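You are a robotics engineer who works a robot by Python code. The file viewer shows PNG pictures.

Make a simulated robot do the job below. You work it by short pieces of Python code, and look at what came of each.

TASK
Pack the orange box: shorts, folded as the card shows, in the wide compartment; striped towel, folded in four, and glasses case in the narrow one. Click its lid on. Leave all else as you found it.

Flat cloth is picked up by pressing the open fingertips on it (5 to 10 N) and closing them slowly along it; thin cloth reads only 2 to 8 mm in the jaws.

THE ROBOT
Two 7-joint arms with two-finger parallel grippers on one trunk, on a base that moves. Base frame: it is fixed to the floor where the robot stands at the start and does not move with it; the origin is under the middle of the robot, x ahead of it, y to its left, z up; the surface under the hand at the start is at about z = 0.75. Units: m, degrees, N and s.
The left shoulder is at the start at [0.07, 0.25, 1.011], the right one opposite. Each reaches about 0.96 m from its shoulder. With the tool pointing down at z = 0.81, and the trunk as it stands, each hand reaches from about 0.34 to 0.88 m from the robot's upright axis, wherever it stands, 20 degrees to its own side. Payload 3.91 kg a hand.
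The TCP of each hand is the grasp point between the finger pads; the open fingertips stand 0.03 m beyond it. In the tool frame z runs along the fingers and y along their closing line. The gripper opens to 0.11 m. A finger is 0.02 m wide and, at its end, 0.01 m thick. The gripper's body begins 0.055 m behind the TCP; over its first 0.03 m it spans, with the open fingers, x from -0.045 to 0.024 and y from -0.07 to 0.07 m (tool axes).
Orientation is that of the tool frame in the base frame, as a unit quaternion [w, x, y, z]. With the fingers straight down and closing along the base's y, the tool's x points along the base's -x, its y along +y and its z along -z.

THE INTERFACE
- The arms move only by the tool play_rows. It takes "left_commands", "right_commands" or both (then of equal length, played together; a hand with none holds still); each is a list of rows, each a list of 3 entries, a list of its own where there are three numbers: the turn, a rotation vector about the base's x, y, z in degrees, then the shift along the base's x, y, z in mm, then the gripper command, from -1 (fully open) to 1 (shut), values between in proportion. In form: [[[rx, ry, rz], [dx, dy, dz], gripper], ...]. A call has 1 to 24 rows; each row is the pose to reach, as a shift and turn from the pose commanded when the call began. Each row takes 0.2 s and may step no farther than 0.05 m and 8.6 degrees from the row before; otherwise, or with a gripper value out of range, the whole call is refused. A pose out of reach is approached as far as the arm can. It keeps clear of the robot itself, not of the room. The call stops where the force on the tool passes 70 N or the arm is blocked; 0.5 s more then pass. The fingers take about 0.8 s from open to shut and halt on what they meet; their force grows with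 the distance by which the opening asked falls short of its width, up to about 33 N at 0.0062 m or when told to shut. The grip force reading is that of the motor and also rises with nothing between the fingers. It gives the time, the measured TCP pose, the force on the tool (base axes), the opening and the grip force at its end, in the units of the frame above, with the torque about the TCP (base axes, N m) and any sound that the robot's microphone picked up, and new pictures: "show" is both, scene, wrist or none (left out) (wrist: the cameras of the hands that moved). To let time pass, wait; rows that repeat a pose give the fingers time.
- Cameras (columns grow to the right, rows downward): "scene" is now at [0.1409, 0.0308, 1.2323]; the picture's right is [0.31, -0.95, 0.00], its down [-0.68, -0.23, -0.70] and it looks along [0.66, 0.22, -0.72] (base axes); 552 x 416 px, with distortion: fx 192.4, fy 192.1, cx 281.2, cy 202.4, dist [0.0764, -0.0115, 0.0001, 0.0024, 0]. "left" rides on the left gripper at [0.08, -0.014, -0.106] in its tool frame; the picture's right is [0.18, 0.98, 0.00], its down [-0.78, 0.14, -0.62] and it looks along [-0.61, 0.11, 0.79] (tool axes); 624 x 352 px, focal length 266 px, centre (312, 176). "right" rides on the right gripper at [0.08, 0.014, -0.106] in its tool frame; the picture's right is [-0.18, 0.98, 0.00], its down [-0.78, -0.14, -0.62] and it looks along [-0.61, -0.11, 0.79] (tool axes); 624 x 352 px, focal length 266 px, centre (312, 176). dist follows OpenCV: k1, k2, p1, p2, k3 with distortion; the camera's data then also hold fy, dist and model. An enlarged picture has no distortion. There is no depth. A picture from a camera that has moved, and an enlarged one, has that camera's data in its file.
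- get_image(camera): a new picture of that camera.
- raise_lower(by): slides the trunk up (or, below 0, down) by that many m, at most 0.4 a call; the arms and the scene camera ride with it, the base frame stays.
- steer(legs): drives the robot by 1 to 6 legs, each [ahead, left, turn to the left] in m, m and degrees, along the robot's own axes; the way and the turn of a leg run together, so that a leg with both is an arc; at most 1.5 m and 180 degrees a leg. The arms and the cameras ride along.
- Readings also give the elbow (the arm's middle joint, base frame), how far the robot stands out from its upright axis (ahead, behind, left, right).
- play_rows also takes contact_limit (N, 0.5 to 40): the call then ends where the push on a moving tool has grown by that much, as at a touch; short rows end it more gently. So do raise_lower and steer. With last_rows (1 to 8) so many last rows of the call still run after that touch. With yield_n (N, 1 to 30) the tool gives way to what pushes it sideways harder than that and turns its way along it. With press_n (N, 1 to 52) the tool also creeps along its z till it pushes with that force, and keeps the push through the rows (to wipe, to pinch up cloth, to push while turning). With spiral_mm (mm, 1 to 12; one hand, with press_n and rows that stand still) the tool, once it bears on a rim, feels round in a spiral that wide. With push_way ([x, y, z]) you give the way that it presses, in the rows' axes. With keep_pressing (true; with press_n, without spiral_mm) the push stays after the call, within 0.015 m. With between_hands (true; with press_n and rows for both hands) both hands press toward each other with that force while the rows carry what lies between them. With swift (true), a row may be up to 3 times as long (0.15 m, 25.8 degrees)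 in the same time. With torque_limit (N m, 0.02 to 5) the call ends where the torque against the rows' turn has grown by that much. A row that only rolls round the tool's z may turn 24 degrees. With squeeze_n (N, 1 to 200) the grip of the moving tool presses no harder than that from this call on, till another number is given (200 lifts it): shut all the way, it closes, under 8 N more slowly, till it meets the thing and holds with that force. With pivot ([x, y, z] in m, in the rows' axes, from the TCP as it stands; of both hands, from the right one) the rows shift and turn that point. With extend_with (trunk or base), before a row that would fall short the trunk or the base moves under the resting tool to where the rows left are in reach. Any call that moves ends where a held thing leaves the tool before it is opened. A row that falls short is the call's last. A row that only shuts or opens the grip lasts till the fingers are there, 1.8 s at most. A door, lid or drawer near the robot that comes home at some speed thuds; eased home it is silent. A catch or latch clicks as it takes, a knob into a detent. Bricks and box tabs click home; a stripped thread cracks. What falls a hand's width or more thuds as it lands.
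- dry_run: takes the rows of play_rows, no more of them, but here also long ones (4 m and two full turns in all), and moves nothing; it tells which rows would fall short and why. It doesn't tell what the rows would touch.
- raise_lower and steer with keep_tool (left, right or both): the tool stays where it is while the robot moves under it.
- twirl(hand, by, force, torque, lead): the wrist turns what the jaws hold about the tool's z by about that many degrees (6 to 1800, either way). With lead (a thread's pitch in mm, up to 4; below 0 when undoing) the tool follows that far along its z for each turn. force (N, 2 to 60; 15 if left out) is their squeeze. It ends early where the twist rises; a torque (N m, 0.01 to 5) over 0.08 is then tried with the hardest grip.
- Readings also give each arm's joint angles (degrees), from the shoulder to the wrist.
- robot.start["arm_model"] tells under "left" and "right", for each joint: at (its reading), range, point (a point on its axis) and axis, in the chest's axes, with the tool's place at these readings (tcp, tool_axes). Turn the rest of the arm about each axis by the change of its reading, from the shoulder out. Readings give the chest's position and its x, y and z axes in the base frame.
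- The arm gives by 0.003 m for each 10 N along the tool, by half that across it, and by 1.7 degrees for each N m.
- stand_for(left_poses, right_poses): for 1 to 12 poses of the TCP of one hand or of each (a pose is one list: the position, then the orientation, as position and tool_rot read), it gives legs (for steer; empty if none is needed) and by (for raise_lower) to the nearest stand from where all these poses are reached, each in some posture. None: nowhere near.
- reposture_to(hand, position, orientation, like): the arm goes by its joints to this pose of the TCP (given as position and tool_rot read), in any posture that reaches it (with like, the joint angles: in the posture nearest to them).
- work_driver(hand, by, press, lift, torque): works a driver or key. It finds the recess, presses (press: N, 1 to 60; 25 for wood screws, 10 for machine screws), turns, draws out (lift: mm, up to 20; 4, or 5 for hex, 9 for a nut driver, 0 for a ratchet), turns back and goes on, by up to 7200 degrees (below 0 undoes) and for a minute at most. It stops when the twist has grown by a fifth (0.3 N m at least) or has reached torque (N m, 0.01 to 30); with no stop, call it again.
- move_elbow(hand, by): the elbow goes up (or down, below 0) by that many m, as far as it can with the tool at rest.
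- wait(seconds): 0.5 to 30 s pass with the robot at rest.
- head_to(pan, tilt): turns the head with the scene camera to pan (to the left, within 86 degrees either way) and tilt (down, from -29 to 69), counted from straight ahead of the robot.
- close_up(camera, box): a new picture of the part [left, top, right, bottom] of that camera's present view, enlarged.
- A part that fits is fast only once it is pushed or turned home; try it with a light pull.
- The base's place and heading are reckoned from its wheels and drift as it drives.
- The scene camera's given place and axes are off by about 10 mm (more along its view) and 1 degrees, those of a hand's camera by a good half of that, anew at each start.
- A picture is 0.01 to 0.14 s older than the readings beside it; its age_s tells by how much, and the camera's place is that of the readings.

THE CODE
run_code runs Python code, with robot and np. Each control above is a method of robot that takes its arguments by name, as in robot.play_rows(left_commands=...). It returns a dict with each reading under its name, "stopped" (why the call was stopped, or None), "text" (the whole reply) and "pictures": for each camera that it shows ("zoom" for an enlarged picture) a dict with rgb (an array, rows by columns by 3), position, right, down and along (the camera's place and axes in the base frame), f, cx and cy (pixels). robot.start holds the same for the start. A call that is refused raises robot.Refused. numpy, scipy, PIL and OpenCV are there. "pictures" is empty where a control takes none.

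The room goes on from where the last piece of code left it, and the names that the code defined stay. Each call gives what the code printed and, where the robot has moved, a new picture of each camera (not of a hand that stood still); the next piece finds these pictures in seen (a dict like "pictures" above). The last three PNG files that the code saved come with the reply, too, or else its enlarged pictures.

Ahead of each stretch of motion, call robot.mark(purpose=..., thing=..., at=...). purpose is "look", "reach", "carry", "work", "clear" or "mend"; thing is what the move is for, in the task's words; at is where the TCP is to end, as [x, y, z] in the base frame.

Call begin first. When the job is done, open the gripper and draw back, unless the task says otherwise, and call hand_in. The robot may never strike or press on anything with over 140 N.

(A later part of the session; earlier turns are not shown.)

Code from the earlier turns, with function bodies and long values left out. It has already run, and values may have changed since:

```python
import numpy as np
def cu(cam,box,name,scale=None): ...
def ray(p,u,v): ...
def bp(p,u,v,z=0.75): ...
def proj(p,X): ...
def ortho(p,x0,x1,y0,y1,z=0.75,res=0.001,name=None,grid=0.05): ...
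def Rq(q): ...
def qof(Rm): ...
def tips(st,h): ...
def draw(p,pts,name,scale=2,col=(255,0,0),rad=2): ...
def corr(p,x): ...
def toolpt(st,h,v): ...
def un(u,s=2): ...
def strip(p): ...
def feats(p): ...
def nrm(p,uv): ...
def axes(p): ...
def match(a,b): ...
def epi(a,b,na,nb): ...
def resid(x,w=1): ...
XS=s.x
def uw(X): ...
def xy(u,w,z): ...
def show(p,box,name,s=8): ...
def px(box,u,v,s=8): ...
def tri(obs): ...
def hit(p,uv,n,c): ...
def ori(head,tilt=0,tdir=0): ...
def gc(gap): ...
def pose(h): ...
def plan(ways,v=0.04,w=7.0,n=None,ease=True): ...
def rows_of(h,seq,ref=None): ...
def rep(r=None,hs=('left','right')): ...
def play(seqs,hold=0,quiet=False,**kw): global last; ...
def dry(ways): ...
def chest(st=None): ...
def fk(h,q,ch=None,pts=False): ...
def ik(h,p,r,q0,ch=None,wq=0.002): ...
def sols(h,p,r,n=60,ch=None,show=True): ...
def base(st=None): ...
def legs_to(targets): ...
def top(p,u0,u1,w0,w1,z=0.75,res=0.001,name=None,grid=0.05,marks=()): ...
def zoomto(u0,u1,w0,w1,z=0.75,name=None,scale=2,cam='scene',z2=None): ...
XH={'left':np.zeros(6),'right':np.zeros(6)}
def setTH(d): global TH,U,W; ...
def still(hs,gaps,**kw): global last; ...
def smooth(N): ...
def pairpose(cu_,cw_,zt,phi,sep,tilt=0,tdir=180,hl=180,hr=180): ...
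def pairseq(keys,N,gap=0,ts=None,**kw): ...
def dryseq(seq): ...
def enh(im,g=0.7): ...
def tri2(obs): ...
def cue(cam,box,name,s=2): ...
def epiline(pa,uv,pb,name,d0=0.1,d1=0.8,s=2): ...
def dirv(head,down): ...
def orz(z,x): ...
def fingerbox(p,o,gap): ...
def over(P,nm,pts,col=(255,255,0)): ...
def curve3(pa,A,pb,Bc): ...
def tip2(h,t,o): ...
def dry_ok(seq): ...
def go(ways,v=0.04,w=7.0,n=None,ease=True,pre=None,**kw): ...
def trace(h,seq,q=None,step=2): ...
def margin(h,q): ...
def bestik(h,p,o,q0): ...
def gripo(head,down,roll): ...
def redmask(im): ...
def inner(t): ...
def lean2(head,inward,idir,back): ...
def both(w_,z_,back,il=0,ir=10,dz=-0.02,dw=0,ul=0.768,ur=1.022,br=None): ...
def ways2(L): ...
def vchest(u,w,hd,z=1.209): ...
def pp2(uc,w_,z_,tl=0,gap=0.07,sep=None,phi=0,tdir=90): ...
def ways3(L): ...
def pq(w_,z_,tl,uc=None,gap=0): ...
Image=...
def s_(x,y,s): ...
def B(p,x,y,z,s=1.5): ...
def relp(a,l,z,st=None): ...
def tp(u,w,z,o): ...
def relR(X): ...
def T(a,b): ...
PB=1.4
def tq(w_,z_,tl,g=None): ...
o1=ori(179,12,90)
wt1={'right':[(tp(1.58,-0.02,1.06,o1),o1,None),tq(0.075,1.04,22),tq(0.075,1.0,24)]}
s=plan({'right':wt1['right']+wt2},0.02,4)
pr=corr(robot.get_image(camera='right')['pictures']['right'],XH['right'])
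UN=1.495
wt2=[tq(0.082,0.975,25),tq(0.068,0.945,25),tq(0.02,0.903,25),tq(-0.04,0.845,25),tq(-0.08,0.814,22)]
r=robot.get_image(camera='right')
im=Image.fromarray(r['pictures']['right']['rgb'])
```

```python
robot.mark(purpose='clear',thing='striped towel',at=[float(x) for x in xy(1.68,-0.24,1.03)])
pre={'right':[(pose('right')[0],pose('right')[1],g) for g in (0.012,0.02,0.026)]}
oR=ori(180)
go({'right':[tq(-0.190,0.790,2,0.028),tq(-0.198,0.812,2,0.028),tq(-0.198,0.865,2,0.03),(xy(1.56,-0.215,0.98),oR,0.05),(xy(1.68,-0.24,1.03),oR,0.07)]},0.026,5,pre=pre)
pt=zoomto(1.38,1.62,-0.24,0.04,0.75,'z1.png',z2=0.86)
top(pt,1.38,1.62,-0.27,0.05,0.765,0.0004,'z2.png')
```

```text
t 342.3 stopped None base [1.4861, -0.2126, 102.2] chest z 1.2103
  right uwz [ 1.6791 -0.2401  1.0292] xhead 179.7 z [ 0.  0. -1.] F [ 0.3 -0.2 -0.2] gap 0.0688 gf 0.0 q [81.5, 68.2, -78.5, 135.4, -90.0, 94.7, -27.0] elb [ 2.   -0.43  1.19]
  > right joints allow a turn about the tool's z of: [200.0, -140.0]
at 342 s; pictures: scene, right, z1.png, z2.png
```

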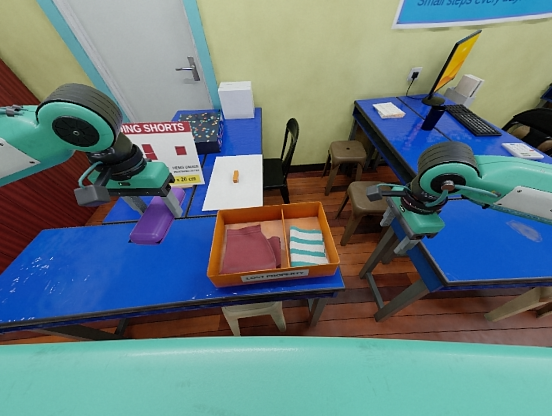

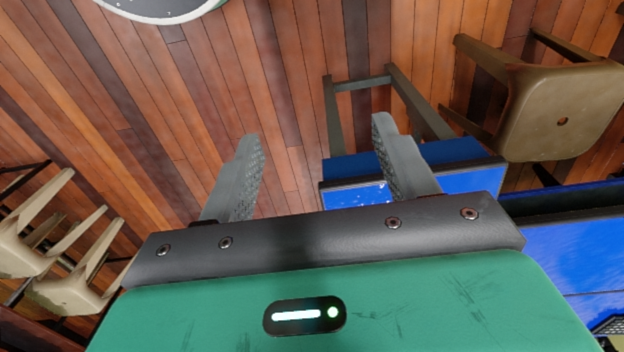

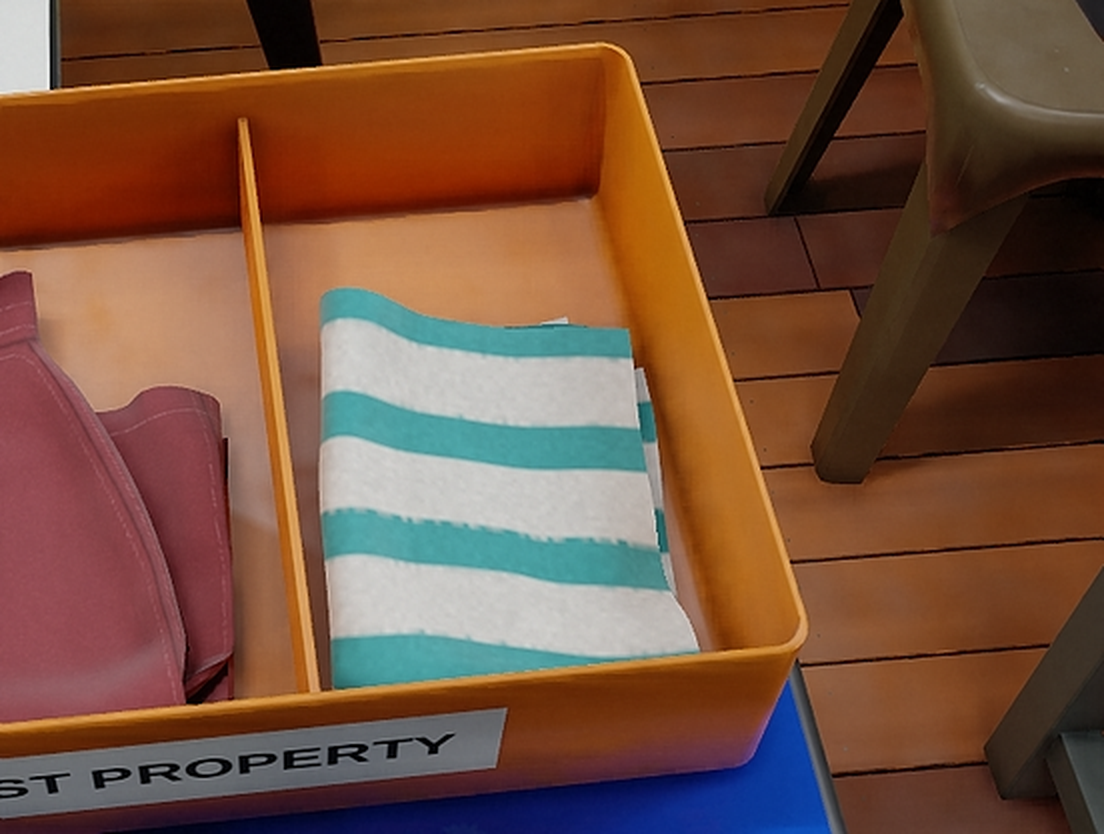

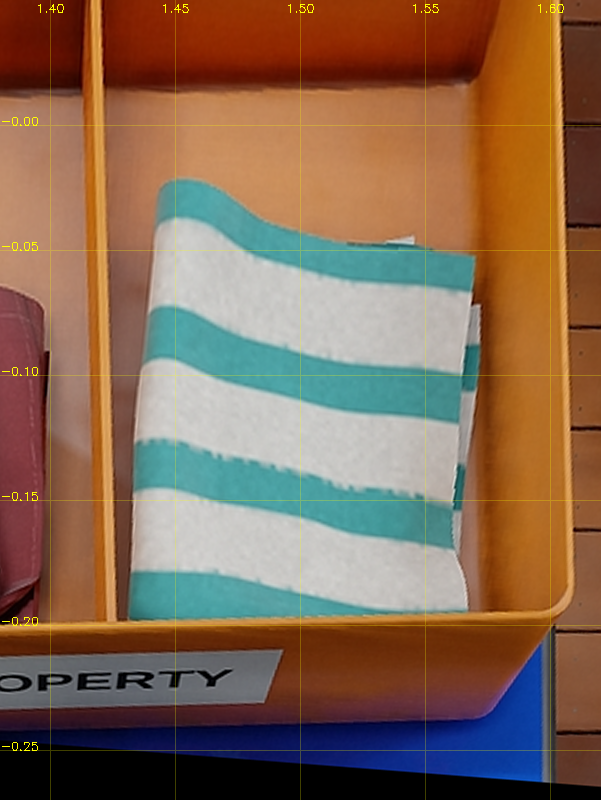

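```python
oK=ori(270+PB)
robot.mark(purpose='carry',thing='glasses case',at=[float(x) for x in tp(1.501,-0.125,0.772,oK)])
wc={'left':[(tp(1.36,-0.15,1.0,oK),oK,None),(tp(1.49,-0.127,0.90,oK),oK,None),(tp(1.501,-0.125,0.80,oK),oK,None)]}
s=plan(wc,0.03,5); trace('left',s['left'],step=5)
go(wc,0.03,5)
plz=corr(robot.get_image(camera='left')['pictures']['left'],XH['left'])
im=Image.fromarray(plz['rgb']); im.resize((im.width*2,im.height*2),Image.LANCZOS).save('z1.png')
pt=zoomto(1.38,1.62,-0.24,0.04,0.75,'z2.png',z2=0.9)
```

```text
0 [  91.   61.  -74.  132.  102. -102.   72.] 0.0 [ 0.8  -0.3   1.22]
    5 [ 88.  38. -80. 123.  94. -98.  88.] 0.0 [ 0.92 -0.19  1.21]
    10 [ 84.  19. -86. 108.  85. -93.  94.] 0.0 [ 1.05 -0.14  1.17]
    15 [ 76.   7. -93.  92.  76. -86.  92.] 0.0 [ 1.13 -0.14  1.12]
    18 [ 72.   5. -97.  87.  72. -81.  90.] 0.0 [ 1.14 -0.15  1.08]
t 346.5 stopped None base [1.4861, -0.2126, 102.2] chest z 1.2107
  left uwz [ 1.5018 -0.125   0.8296] xhead 271.6 z [ 0. -0. -1.] F [ 0.2  0.9 -0.6] gap 0.0592 gf 29.7 q [71.4, 5.2, -96.2, 87.7, 71.5, -81.5, 90.6] elb [ 1.13 -0.15  1.08]
  > left joints allow a turn about the tool's z of: [260.0, -110.0]
at 347 s; pictures: scene, left, z1.png, z2.png
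```

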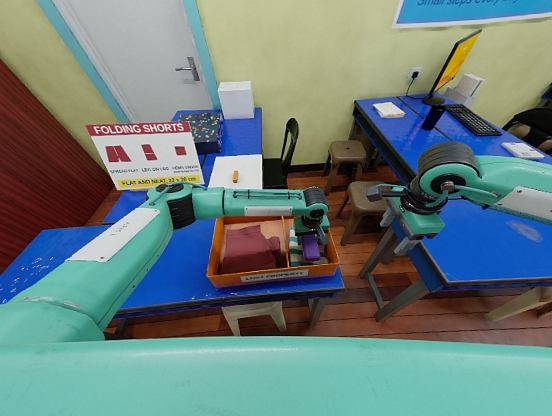

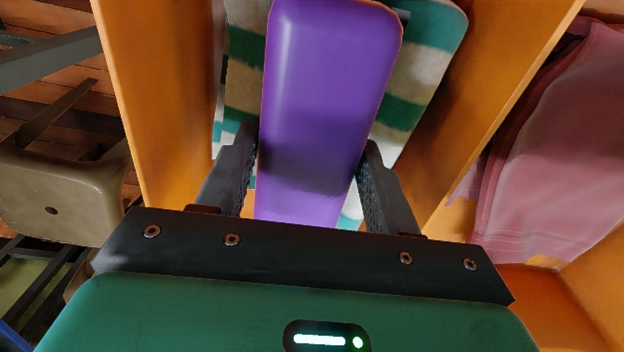

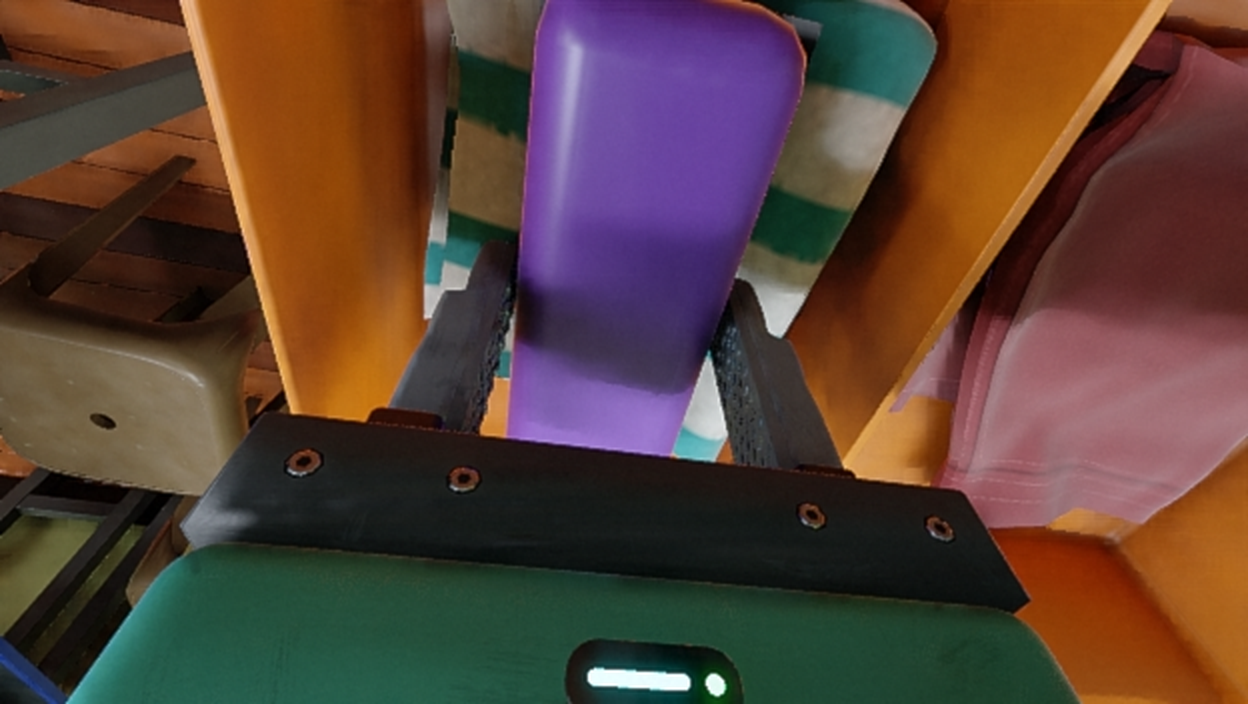

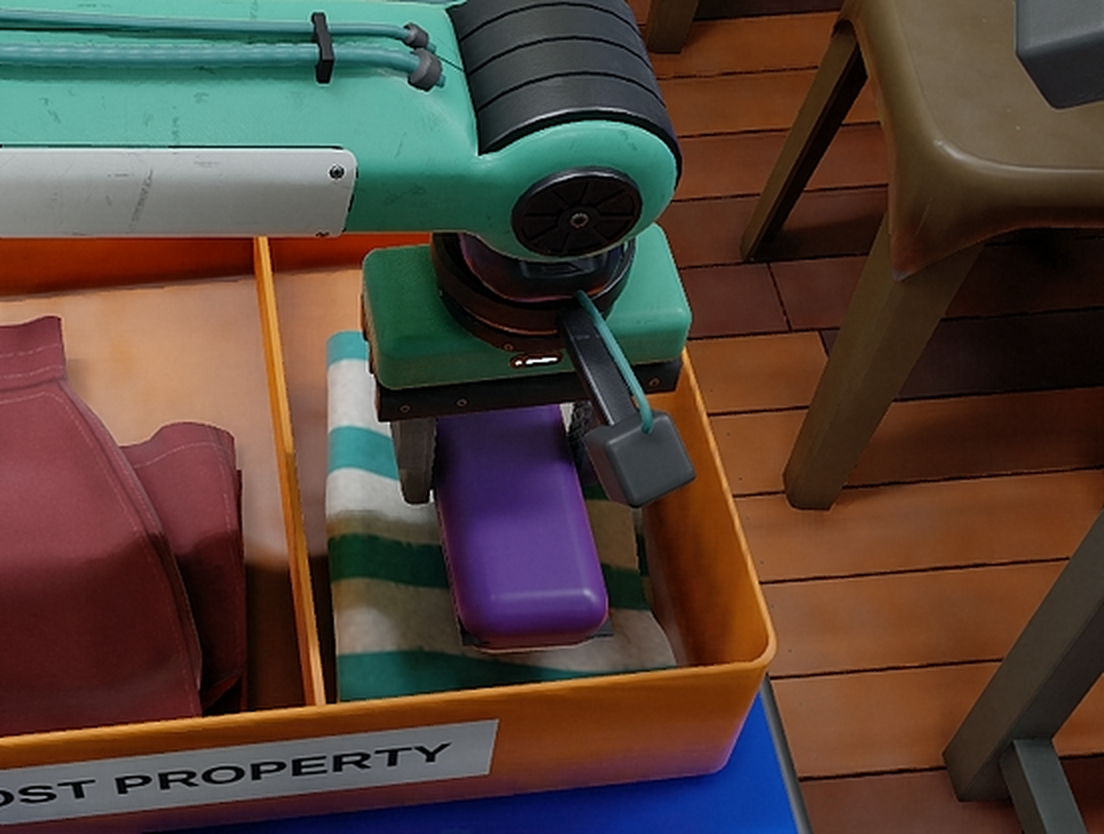

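```python
go({'left':[(tp(1.501,-0.125,0.767,oK),oK,None)]},0.004,3,contact_limit=2.5)
```

```text
t 348.6 stopped stopped in row 8 (left hand): the force on the tool changed by as much as was asked; the commanded pose now lies on the row's line, as far along as the tool got base [1.4861, -0.2126, 102.2] chest z 1.2107
  left uwz [ 1.5009 -0.1255  0.8099] xhead 271.6 z [ 0. -0. -1.] F [-0.2  1.1  1.4] gap 0.0592 gf 29.3 q [69.7, 5.0, -97.0, 86.3, 70.0, -80.2, 89.9] elb [ 1.14 -0.16  1.07]
  > left joints allow a turn about the tool's z of: [260.0, -110.0]
  > stopped in row 8 (left hand): the force on the tool changed by as much as was asked; the commanded pose now lies on the row's line, as far along as the tool got
at 349 s; pictures: scene, left
```

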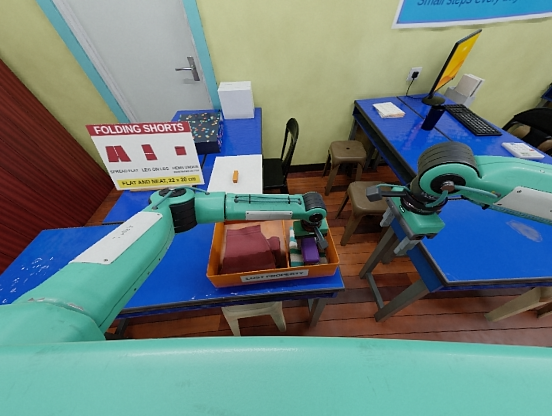

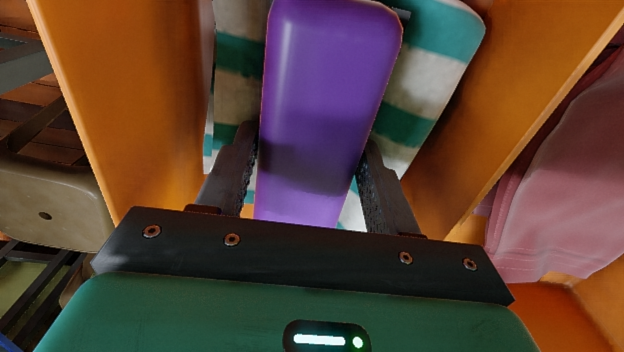

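```python
robot.mark(purpose='clear',thing='glasses case',at=[float(x) for x in xy(1.05,-0.12,1.03)])
P,O=pose('left')
pre={'left':[(P,O,g) for g in (0.062,0.072,0.08)]}
oE=ori(300)
go({'left':[(P+[0,0,0.04],O,0.08),(xy(1.47,-0.125,0.94),O,0.08),(xy(1.28,-0.125,1.02),ori(283),0.07),(xy(1.05,-0.12,1.03),oE,0.06)]},0.033,6,pre=pre)
pb=zoomto(1.15,1.63,-0.27,0.06,0.75,'z1.png',z2=0.86)
top(pb,1.13,1.65,-0.29,0.08,0.85,0.0005,'z2.png')
```

```text
t 354.6 stopped None base [1.4861, -0.2126, 102.2] chest z 1.2094
  left uwz [ 1.05   -0.1197  1.0297] xhead 299.6 z [-0. -0. -1.] F [0.4 0.3 0.1] gap 0.0599 gf 0.0 q [82.2, 70.8, -79.0, 120.9, 89.4, -94.5, 83.6] elb [ 0.76 -0.36  1.19]
  > left joints allow a turn about the tool's z of: [250.0, -80.0]
at 355 s; pictures: scene, left, z1.png, z2.png
```

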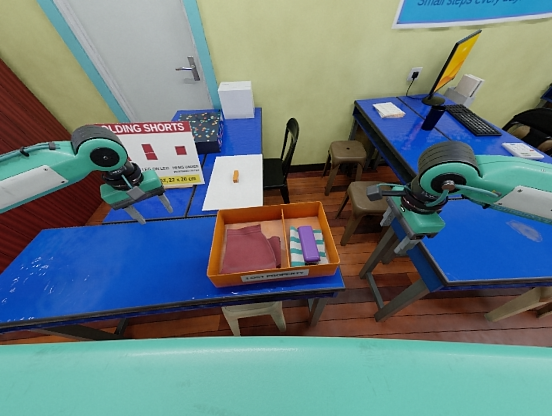

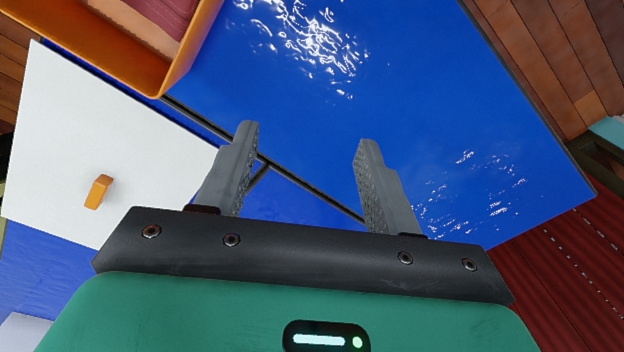

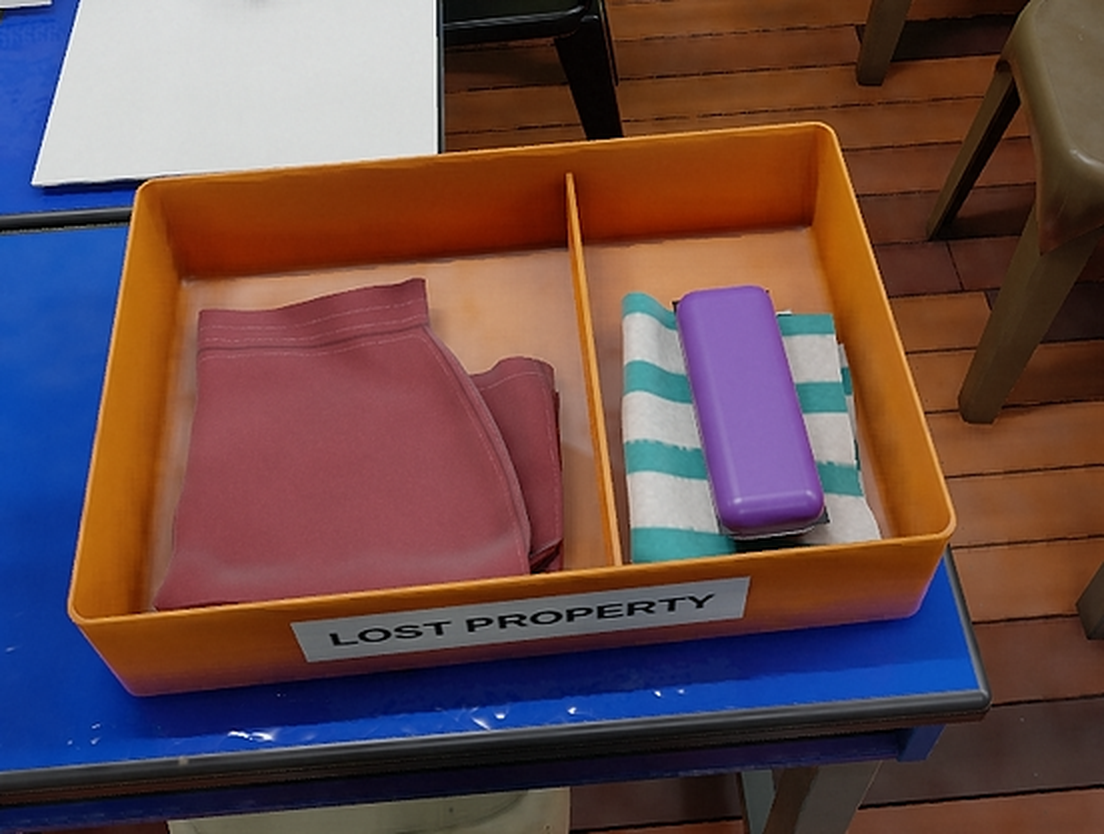

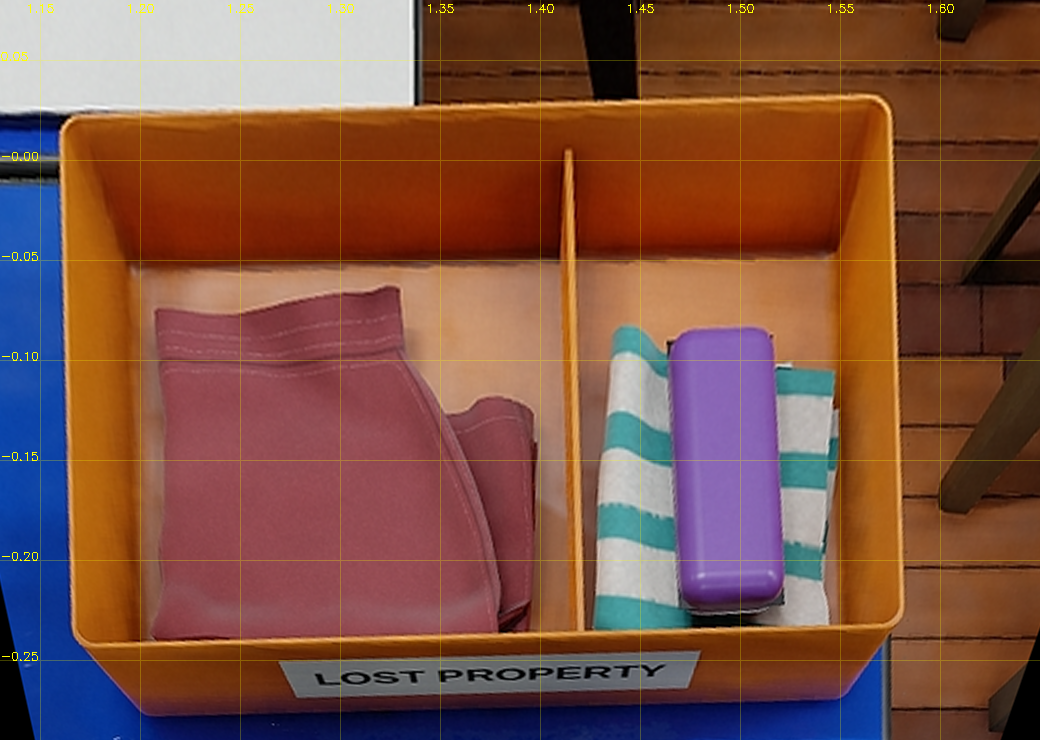

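```python
pls=zoomto(1.03,1.36,0.08,0.56,0.75,'z1.png',z2=0.79)
pll=cue('left',[0,20,240,270],'z2.png',1.8)
plh=cue('left',[70,165,130,220],'z3.png',1.5)
print(pls['rgb'].shape,pll['rgb'].shape)
```

```text
(417, 552, 3) (352, 624, 3)
at 355 s; pictures: z1.png, z2.png, z3.png
```

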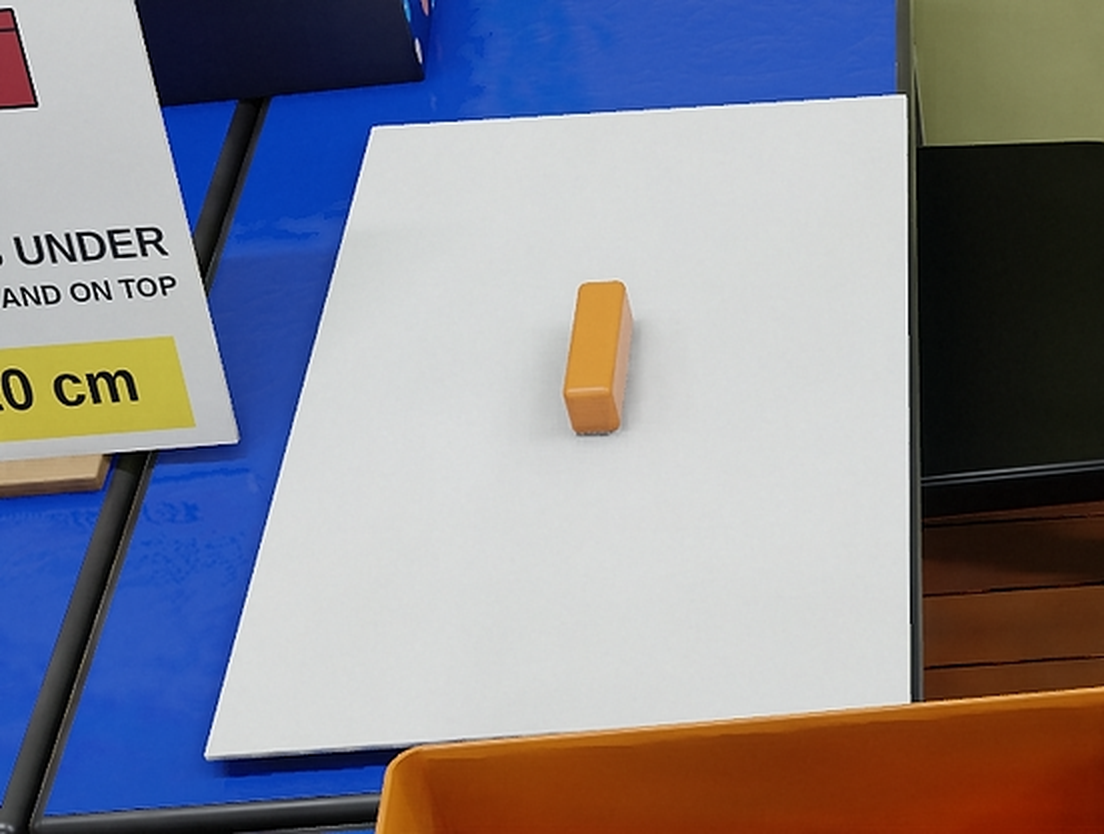

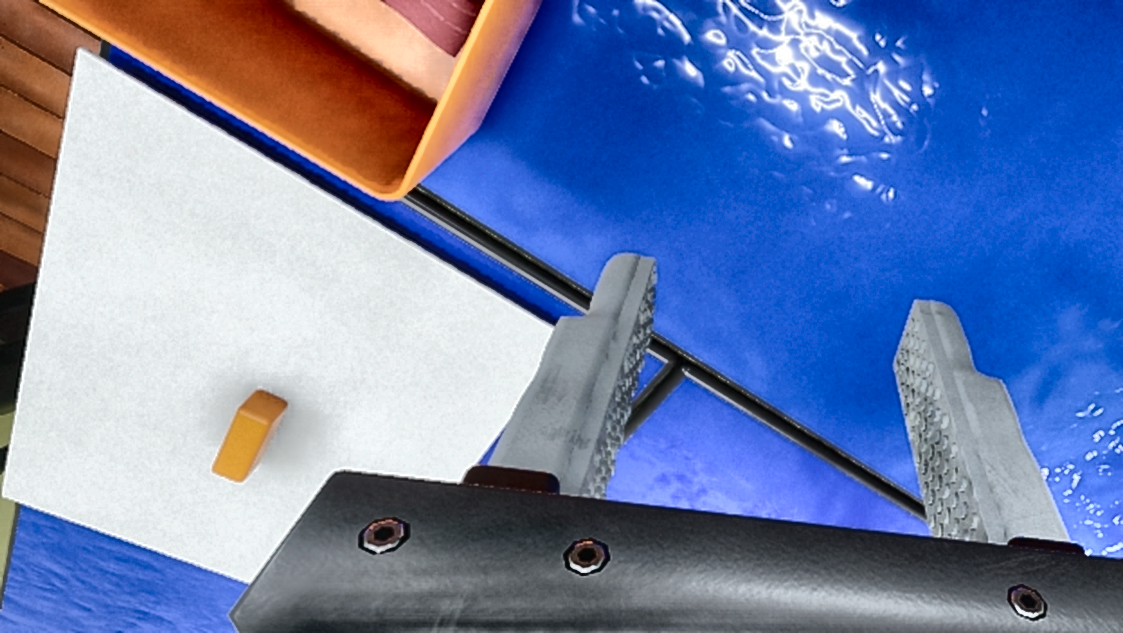

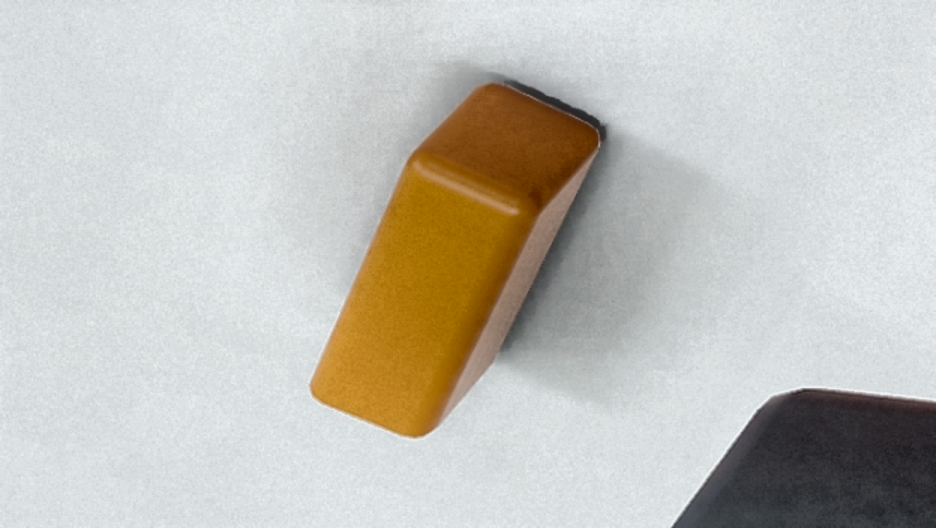

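```python
print('far right',tri2([(pls,s_(907,95,2)),(pll,s_(1,496,1.8))]))
print('handle top near-left',tri2([(pls,s_(564,392,2)),(plh,s_(535,205,1.5))]))
print('handle top near-right',tri2([(pls,s_(614,390,2)),(plh,s_(410,158,1.5))]))
print('handle top far-left',tri2([(pls,s_(578,283,2)),(plh,s_(428,440,1.5))]))
print('handle top far-right',tri2([(pls,s_(625,281,2)),(plh,s_(306,395,1.5))]))
print('handle base near-mid',tri2([(pls,s_(595,434,2)),(plh,s_(555,100,1.5))]))
def B4(p,x,y,z,s): return uw(bp(p,*s_(x,y,s),z)).round(4)
for z in (0.757,0.765,0.77):
    c=[B4(pls,205,753,z,2),B4(pls,372,127,z,2),B4(pls,907,95,z,2),B4(pls,911,700,z,2)]
    print(z,c,np.linalg.norm(c[0]-c[1]),np.linalg.norm(c[2]-c[1]))
    c=[B4(pll,78,48,z,1.8),B4(pll,1,496,z,1.8),B4(pll,553,326,z,1.8),B4(pll,247,582,z,1.8)]
    print('   ',c,np.linalg.norm(c[0]-c[1]))
pe=zoomto(1.04,1.16,0.09,0.13,0.75,'z1.png',z2=0.77)
```

```text
far right (array([1.3296, 0.515 , 0.7659]), array([0.003, 0.003]))
handle top near-left (array([1.1824, 0.2694, 0.7886]), array([0.0037, 0.0037]))
handle top near-right (array([1.2029, 0.2735, 0.786 ]), array([0.0026, 0.0026]))
handle top far-left (array([1.1815, 0.3453, 0.7887]), array([0.0035, 0.0035]))
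handle top far-right (array([1.2025, 0.3463, 0.7883]), array([0.0028, 0.0028]))
handle base near-mid (array([1.1915, 0.2664, 0.7672]), array([0.0029, 0.0029]))
0.757 [array([1.0499, 0.108 , 0.757 ]), array([1.0493, 0.5337, 0.757 ]), array([1.3277, 0.5338, 0.757 ]), array([1.3285, 0.1109, 0.757 ])] 0.42570042283277093 0.2784000179597697
    [array([1.3328, 0.1015, 0.757 ]), array([1.3344, 0.5255, 0.757 ]), array([1.0701, 0.098 , 0.757 ]), array([1.1541, 0.5212, 0.757 ])] 0.4240030188571774
0.765 [array([1.0539, 0.1009, 0.765 ]), array([1.0533, 0.5216, 0.765 ]), array([1.3284, 0.5217, 0.765 ]), array([1.3292, 0.1038, 0.765 ])] 0.42070042785811373 0.2751000181752085
    [array([1.3279, 0.0955, 0.765 ]), array([1.3294, 0.5105, 0.765 ]), array([1.0708, 0.0921, 0.765 ]), array([1.153 , 0.5063, 0.765 ])] 0.4150027108345197
0.77 [array([1.0564, 0.0965, 0.77  ]), array([1.0558, 0.514 , 0.77  ]), array([1.3289, 0.5141, 0.77  ]), array([1.3297, 0.0994, 0.77  ])] 0.4175004311375019 0.27310001830831127
    [array([1.3248, 0.0917, 0.77  ]), array([1.3264, 0.5011, 0.77  ]), array([1.0712, 0.0883, 0.77  ]), array([1.1523, 0.4969, 0.77  ])] 0.409403126514686
at 355 s; pictures: z1.png
```

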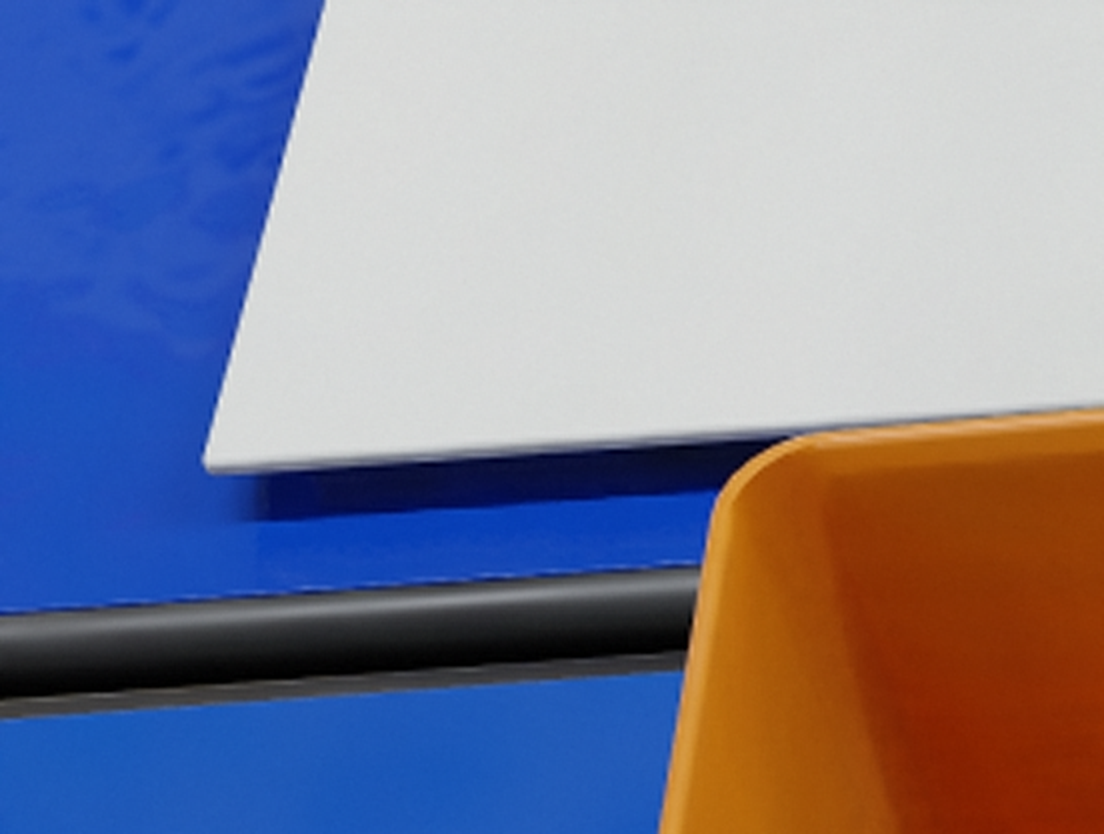

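```python
robot.mark(purpose='reach',thing='lid',at=[float(x) for x in xy(1.192,0.309,0.797)])
lg=legs_to([(1.355,-0.612,45.0)]); print(lg)
last=robot.steer(legs=lg); rep(); print(base())
ps=corr(robot.get_image(camera='scene')['pictures']['scene'],XS)
top(ps,1.0,1.7,-0.35,0.6,0.85,0.001,'z1.png')
pl=corr(robot.get_image(camera='left')['pictures']['left'],XH['left'])
top(pl,1.0,1.7,-0.35,0.6,0.764,0.001,'z2.png')
```

```text
[[0.0062, 0.0148, -40.8]]
t 357.1 stopped None base [1.4758, -0.199, 62.8] chest z 1.2094
  left uwz [ 1.4289 -0.0206  1.0298] xhead 260.2 z [-0.  0. -1.] F [0.2 0.3 0.1] gap 0.0599 gf 0.0 q [82.2, 70.8, -79.0, 120.9, 89.4, -94.5, 83.6] elb [ 1.06 -0.02  1.19]
  right uwz [ 1.8393 -0.5125  1.0293] xhead 140.4 z [ 0.  0. -1.] F [ 0.2 -0.3 -0.4] gap 0.0688 gf 0.1 q [81.6, 68.2, -78.5, 135.4, -89.8, 94.8, -27.1] elb [ 1.96 -0.86  1.19]
(np.float64(1.3595696137144846), np.float64(-0.6075830029421885), np.float64(46.4))
at 357 s; pictures: scene, right, left, z1.png, z2.png
```

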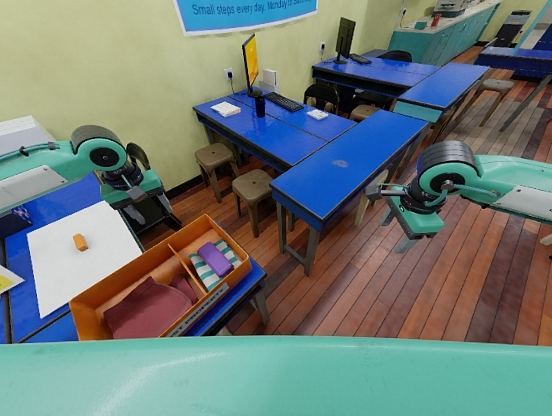

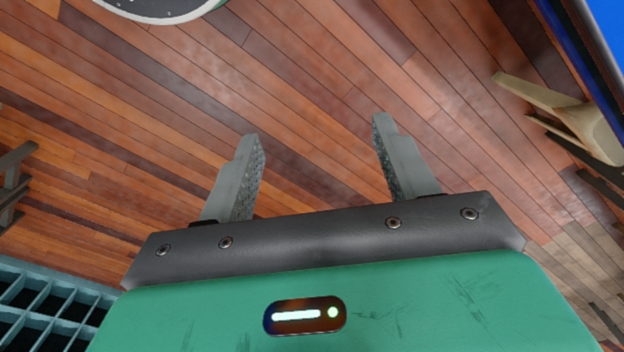

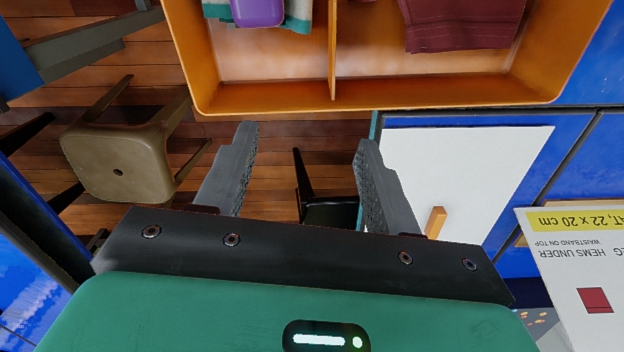

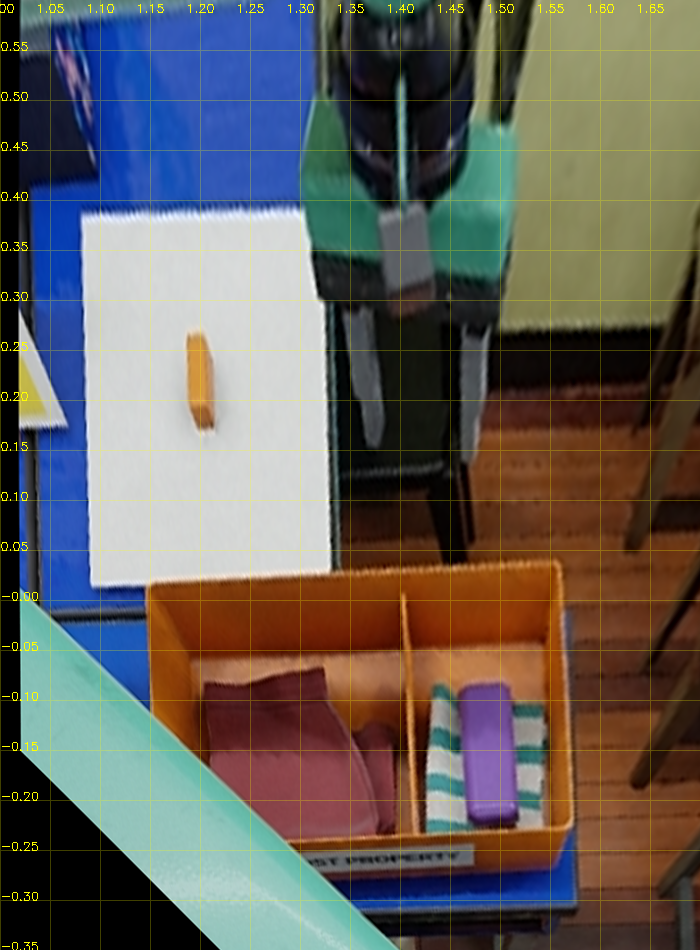

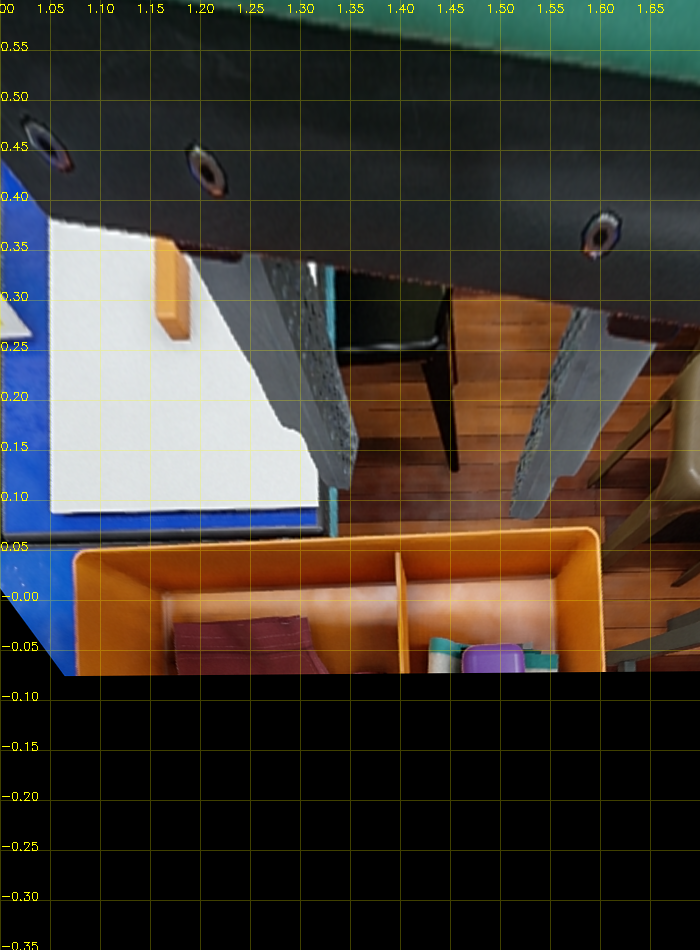

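```python
pA=cue('left',[150,0,400,140],'z1.png',1.8)
pB=cue('left',[380,0,624,140],'z2.png',1.8)
pS=zoomto(1.13,1.6,-0.26,0.06,0.85,'z3.png',z2=0.84)
pH=corr(robot.close_up(camera='left',box=[400,190,480,250])['pictures']['zoom'],XH['left'])
pl_stand=pl
```

```text
at 357 s; pictures: z1.png, z2.png, z3.png
```

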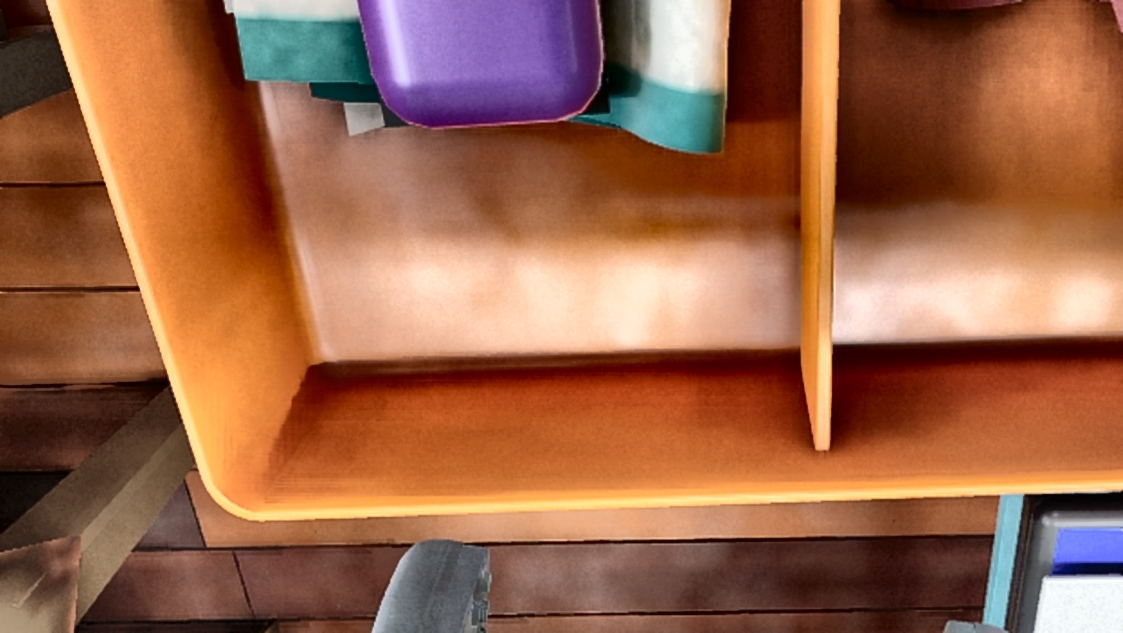

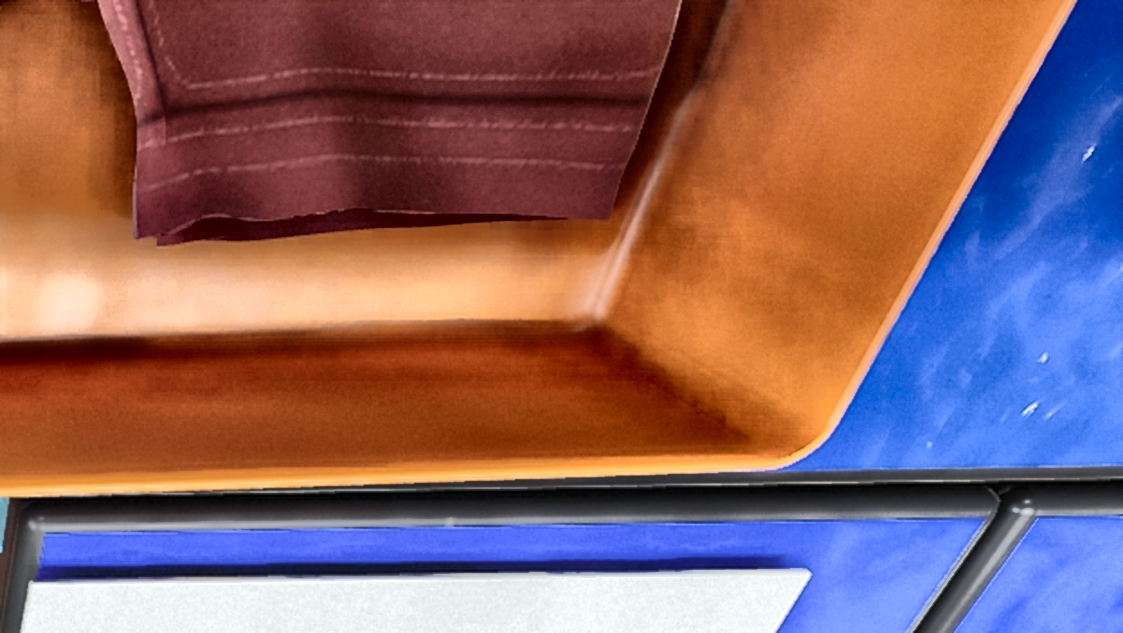

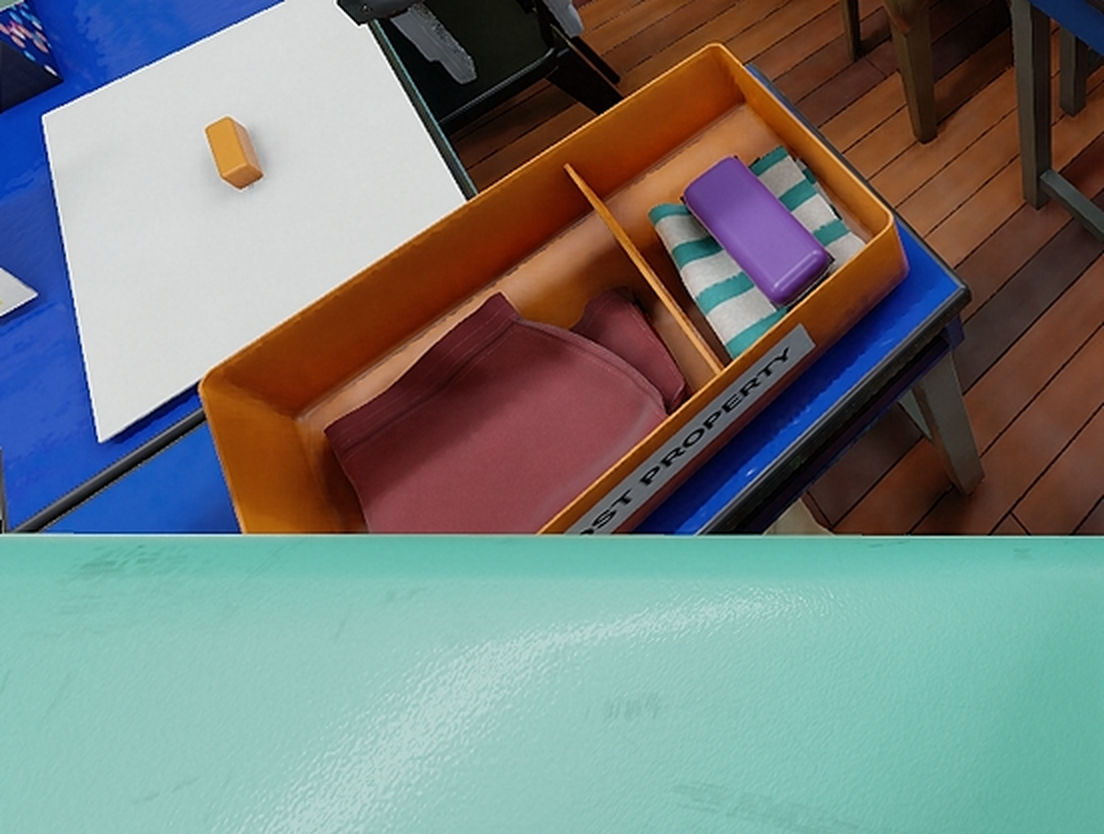

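```python
def ln(a,b):
    d=b-a; return round(float(np.degrees(np.arctan2(d[1],d[0]))),2)
def isect(a,b,c,d):
    t=np.linalg.solve(np.array([(b-a)[:2],(c-d)[:2]]).T,(c-a)[:2]); return (a+(b-a)*t[0]).round(4)
for z in (0.846,0.85,0.854):
    r1,r2=B4(pA,47,0,z,1.8),B4(pA,197,468,z,1.8); f1,f2=B4(pA,260,520,z,1.8),B4(pB,775,470,z,1.8); l1,l2=B4(pB,835,428,z,1.8),B4(pB,1076,0,z,1.8)
    FR,FL=isect(r1,r2,f1,f2),isect(l1,l2,f1,f2)
    print('L',z,FR,FL,'len',np.linalg.norm(FR-FL).round(4),'hd',ln(f2,f1),ln(r1,r2),ln(l2,l1))
    r1,r2=B4(pS,725,48,z,2),B4(pS,889,208,z,2); f1,f2=B4(pS,702,46,z,2),B4(pS,210,371,z,2); l1,l2=B4(pS,200,392,z,2),B4(pS,238,533,z,2); n1,n2=B4(pS,890,230,z,2),B4(pS,548,533,z,2)
    FR,FL,NR=isect(r1,r2,f1,f2),isect(l1,l2,f1,f2),isect(r1,r2,n1,n2)
    print('S',z,FR,FL,NR,'len',np.linalg.norm(FR-FL).round(4),np.linalg.norm(FR-NR).round(4),'hd',ln(f2,f1),ln(r2,r1),ln(l2,l1),ln(n2,n1))
print('divider top',tri2([(pS,s_(567,165,2)),(pA,s_(822,450,1.8))]))
print('lid near-left',tri2([(pS,s_(99,441,2)),(pB,s_(811,570,1.8))]))
print('lid near edge',B4(pB,811,570,0.763,1.8),B4(pB,30,582,0.763,1.8),'scene',B4(pS,99,441,0.763,2),B4(pS,42,116,0.763,2))
Image.fromarray(pH['rgb']).resize((936,528),Image.LANCZOS).save('z1.png')
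```

```text
L 0.846 [1.5611 0.0356 0.846 ] [1.1502 0.0175 0.846 ] len 0.4113 hd 2.53 92.26 91.95
S 0.846 [1.5608 0.0443 0.846 ] [1.1437 0.0193 0.846 ] [ 1.5759 -0.2291  0.846 ] len 0.4178 0.2738 hd 3.43 93.17 91.57 3.04
L 0.85 [1.5592 0.0337 0.85  ] [1.1541 0.0158 0.85  ] len 0.4055 hd 2.53 92.29 91.97
S 0.85 [1.5601 0.0404 0.85  ] [1.1458 0.0156 0.85  ] [ 1.5751 -0.2311  0.85  ] len 0.415 0.2719 hd 3.42 93.17 91.58 3.04
L 0.854 [1.5574 0.0318 0.854 ] [1.1579 0.0141 0.854 ] len 0.3999 hd 2.54 92.26 92.0
S 0.854 [1.5594 0.0366 0.854 ] [1.148  0.0119 0.854 ] [ 1.5743 -0.2331  0.854 ] len 0.4121 0.2701 hd 3.43 93.17 91.54 3.04
divider top (array([1.4019, 0.0225, 0.828 ]), array([0.0004, 0.0004]))
lid near-left (array([1.0364, 0.096 , 0.7558]), array([0.0048, 0.0048]))
lid near edge [1.0497 0.0882 0.763 ] [1.3168 0.0945 0.763 ] scene [1.0363 0.0949 0.763 ] [1.0261 0.5173 0.763 ]
at 357 s; pictures: z1.png
```

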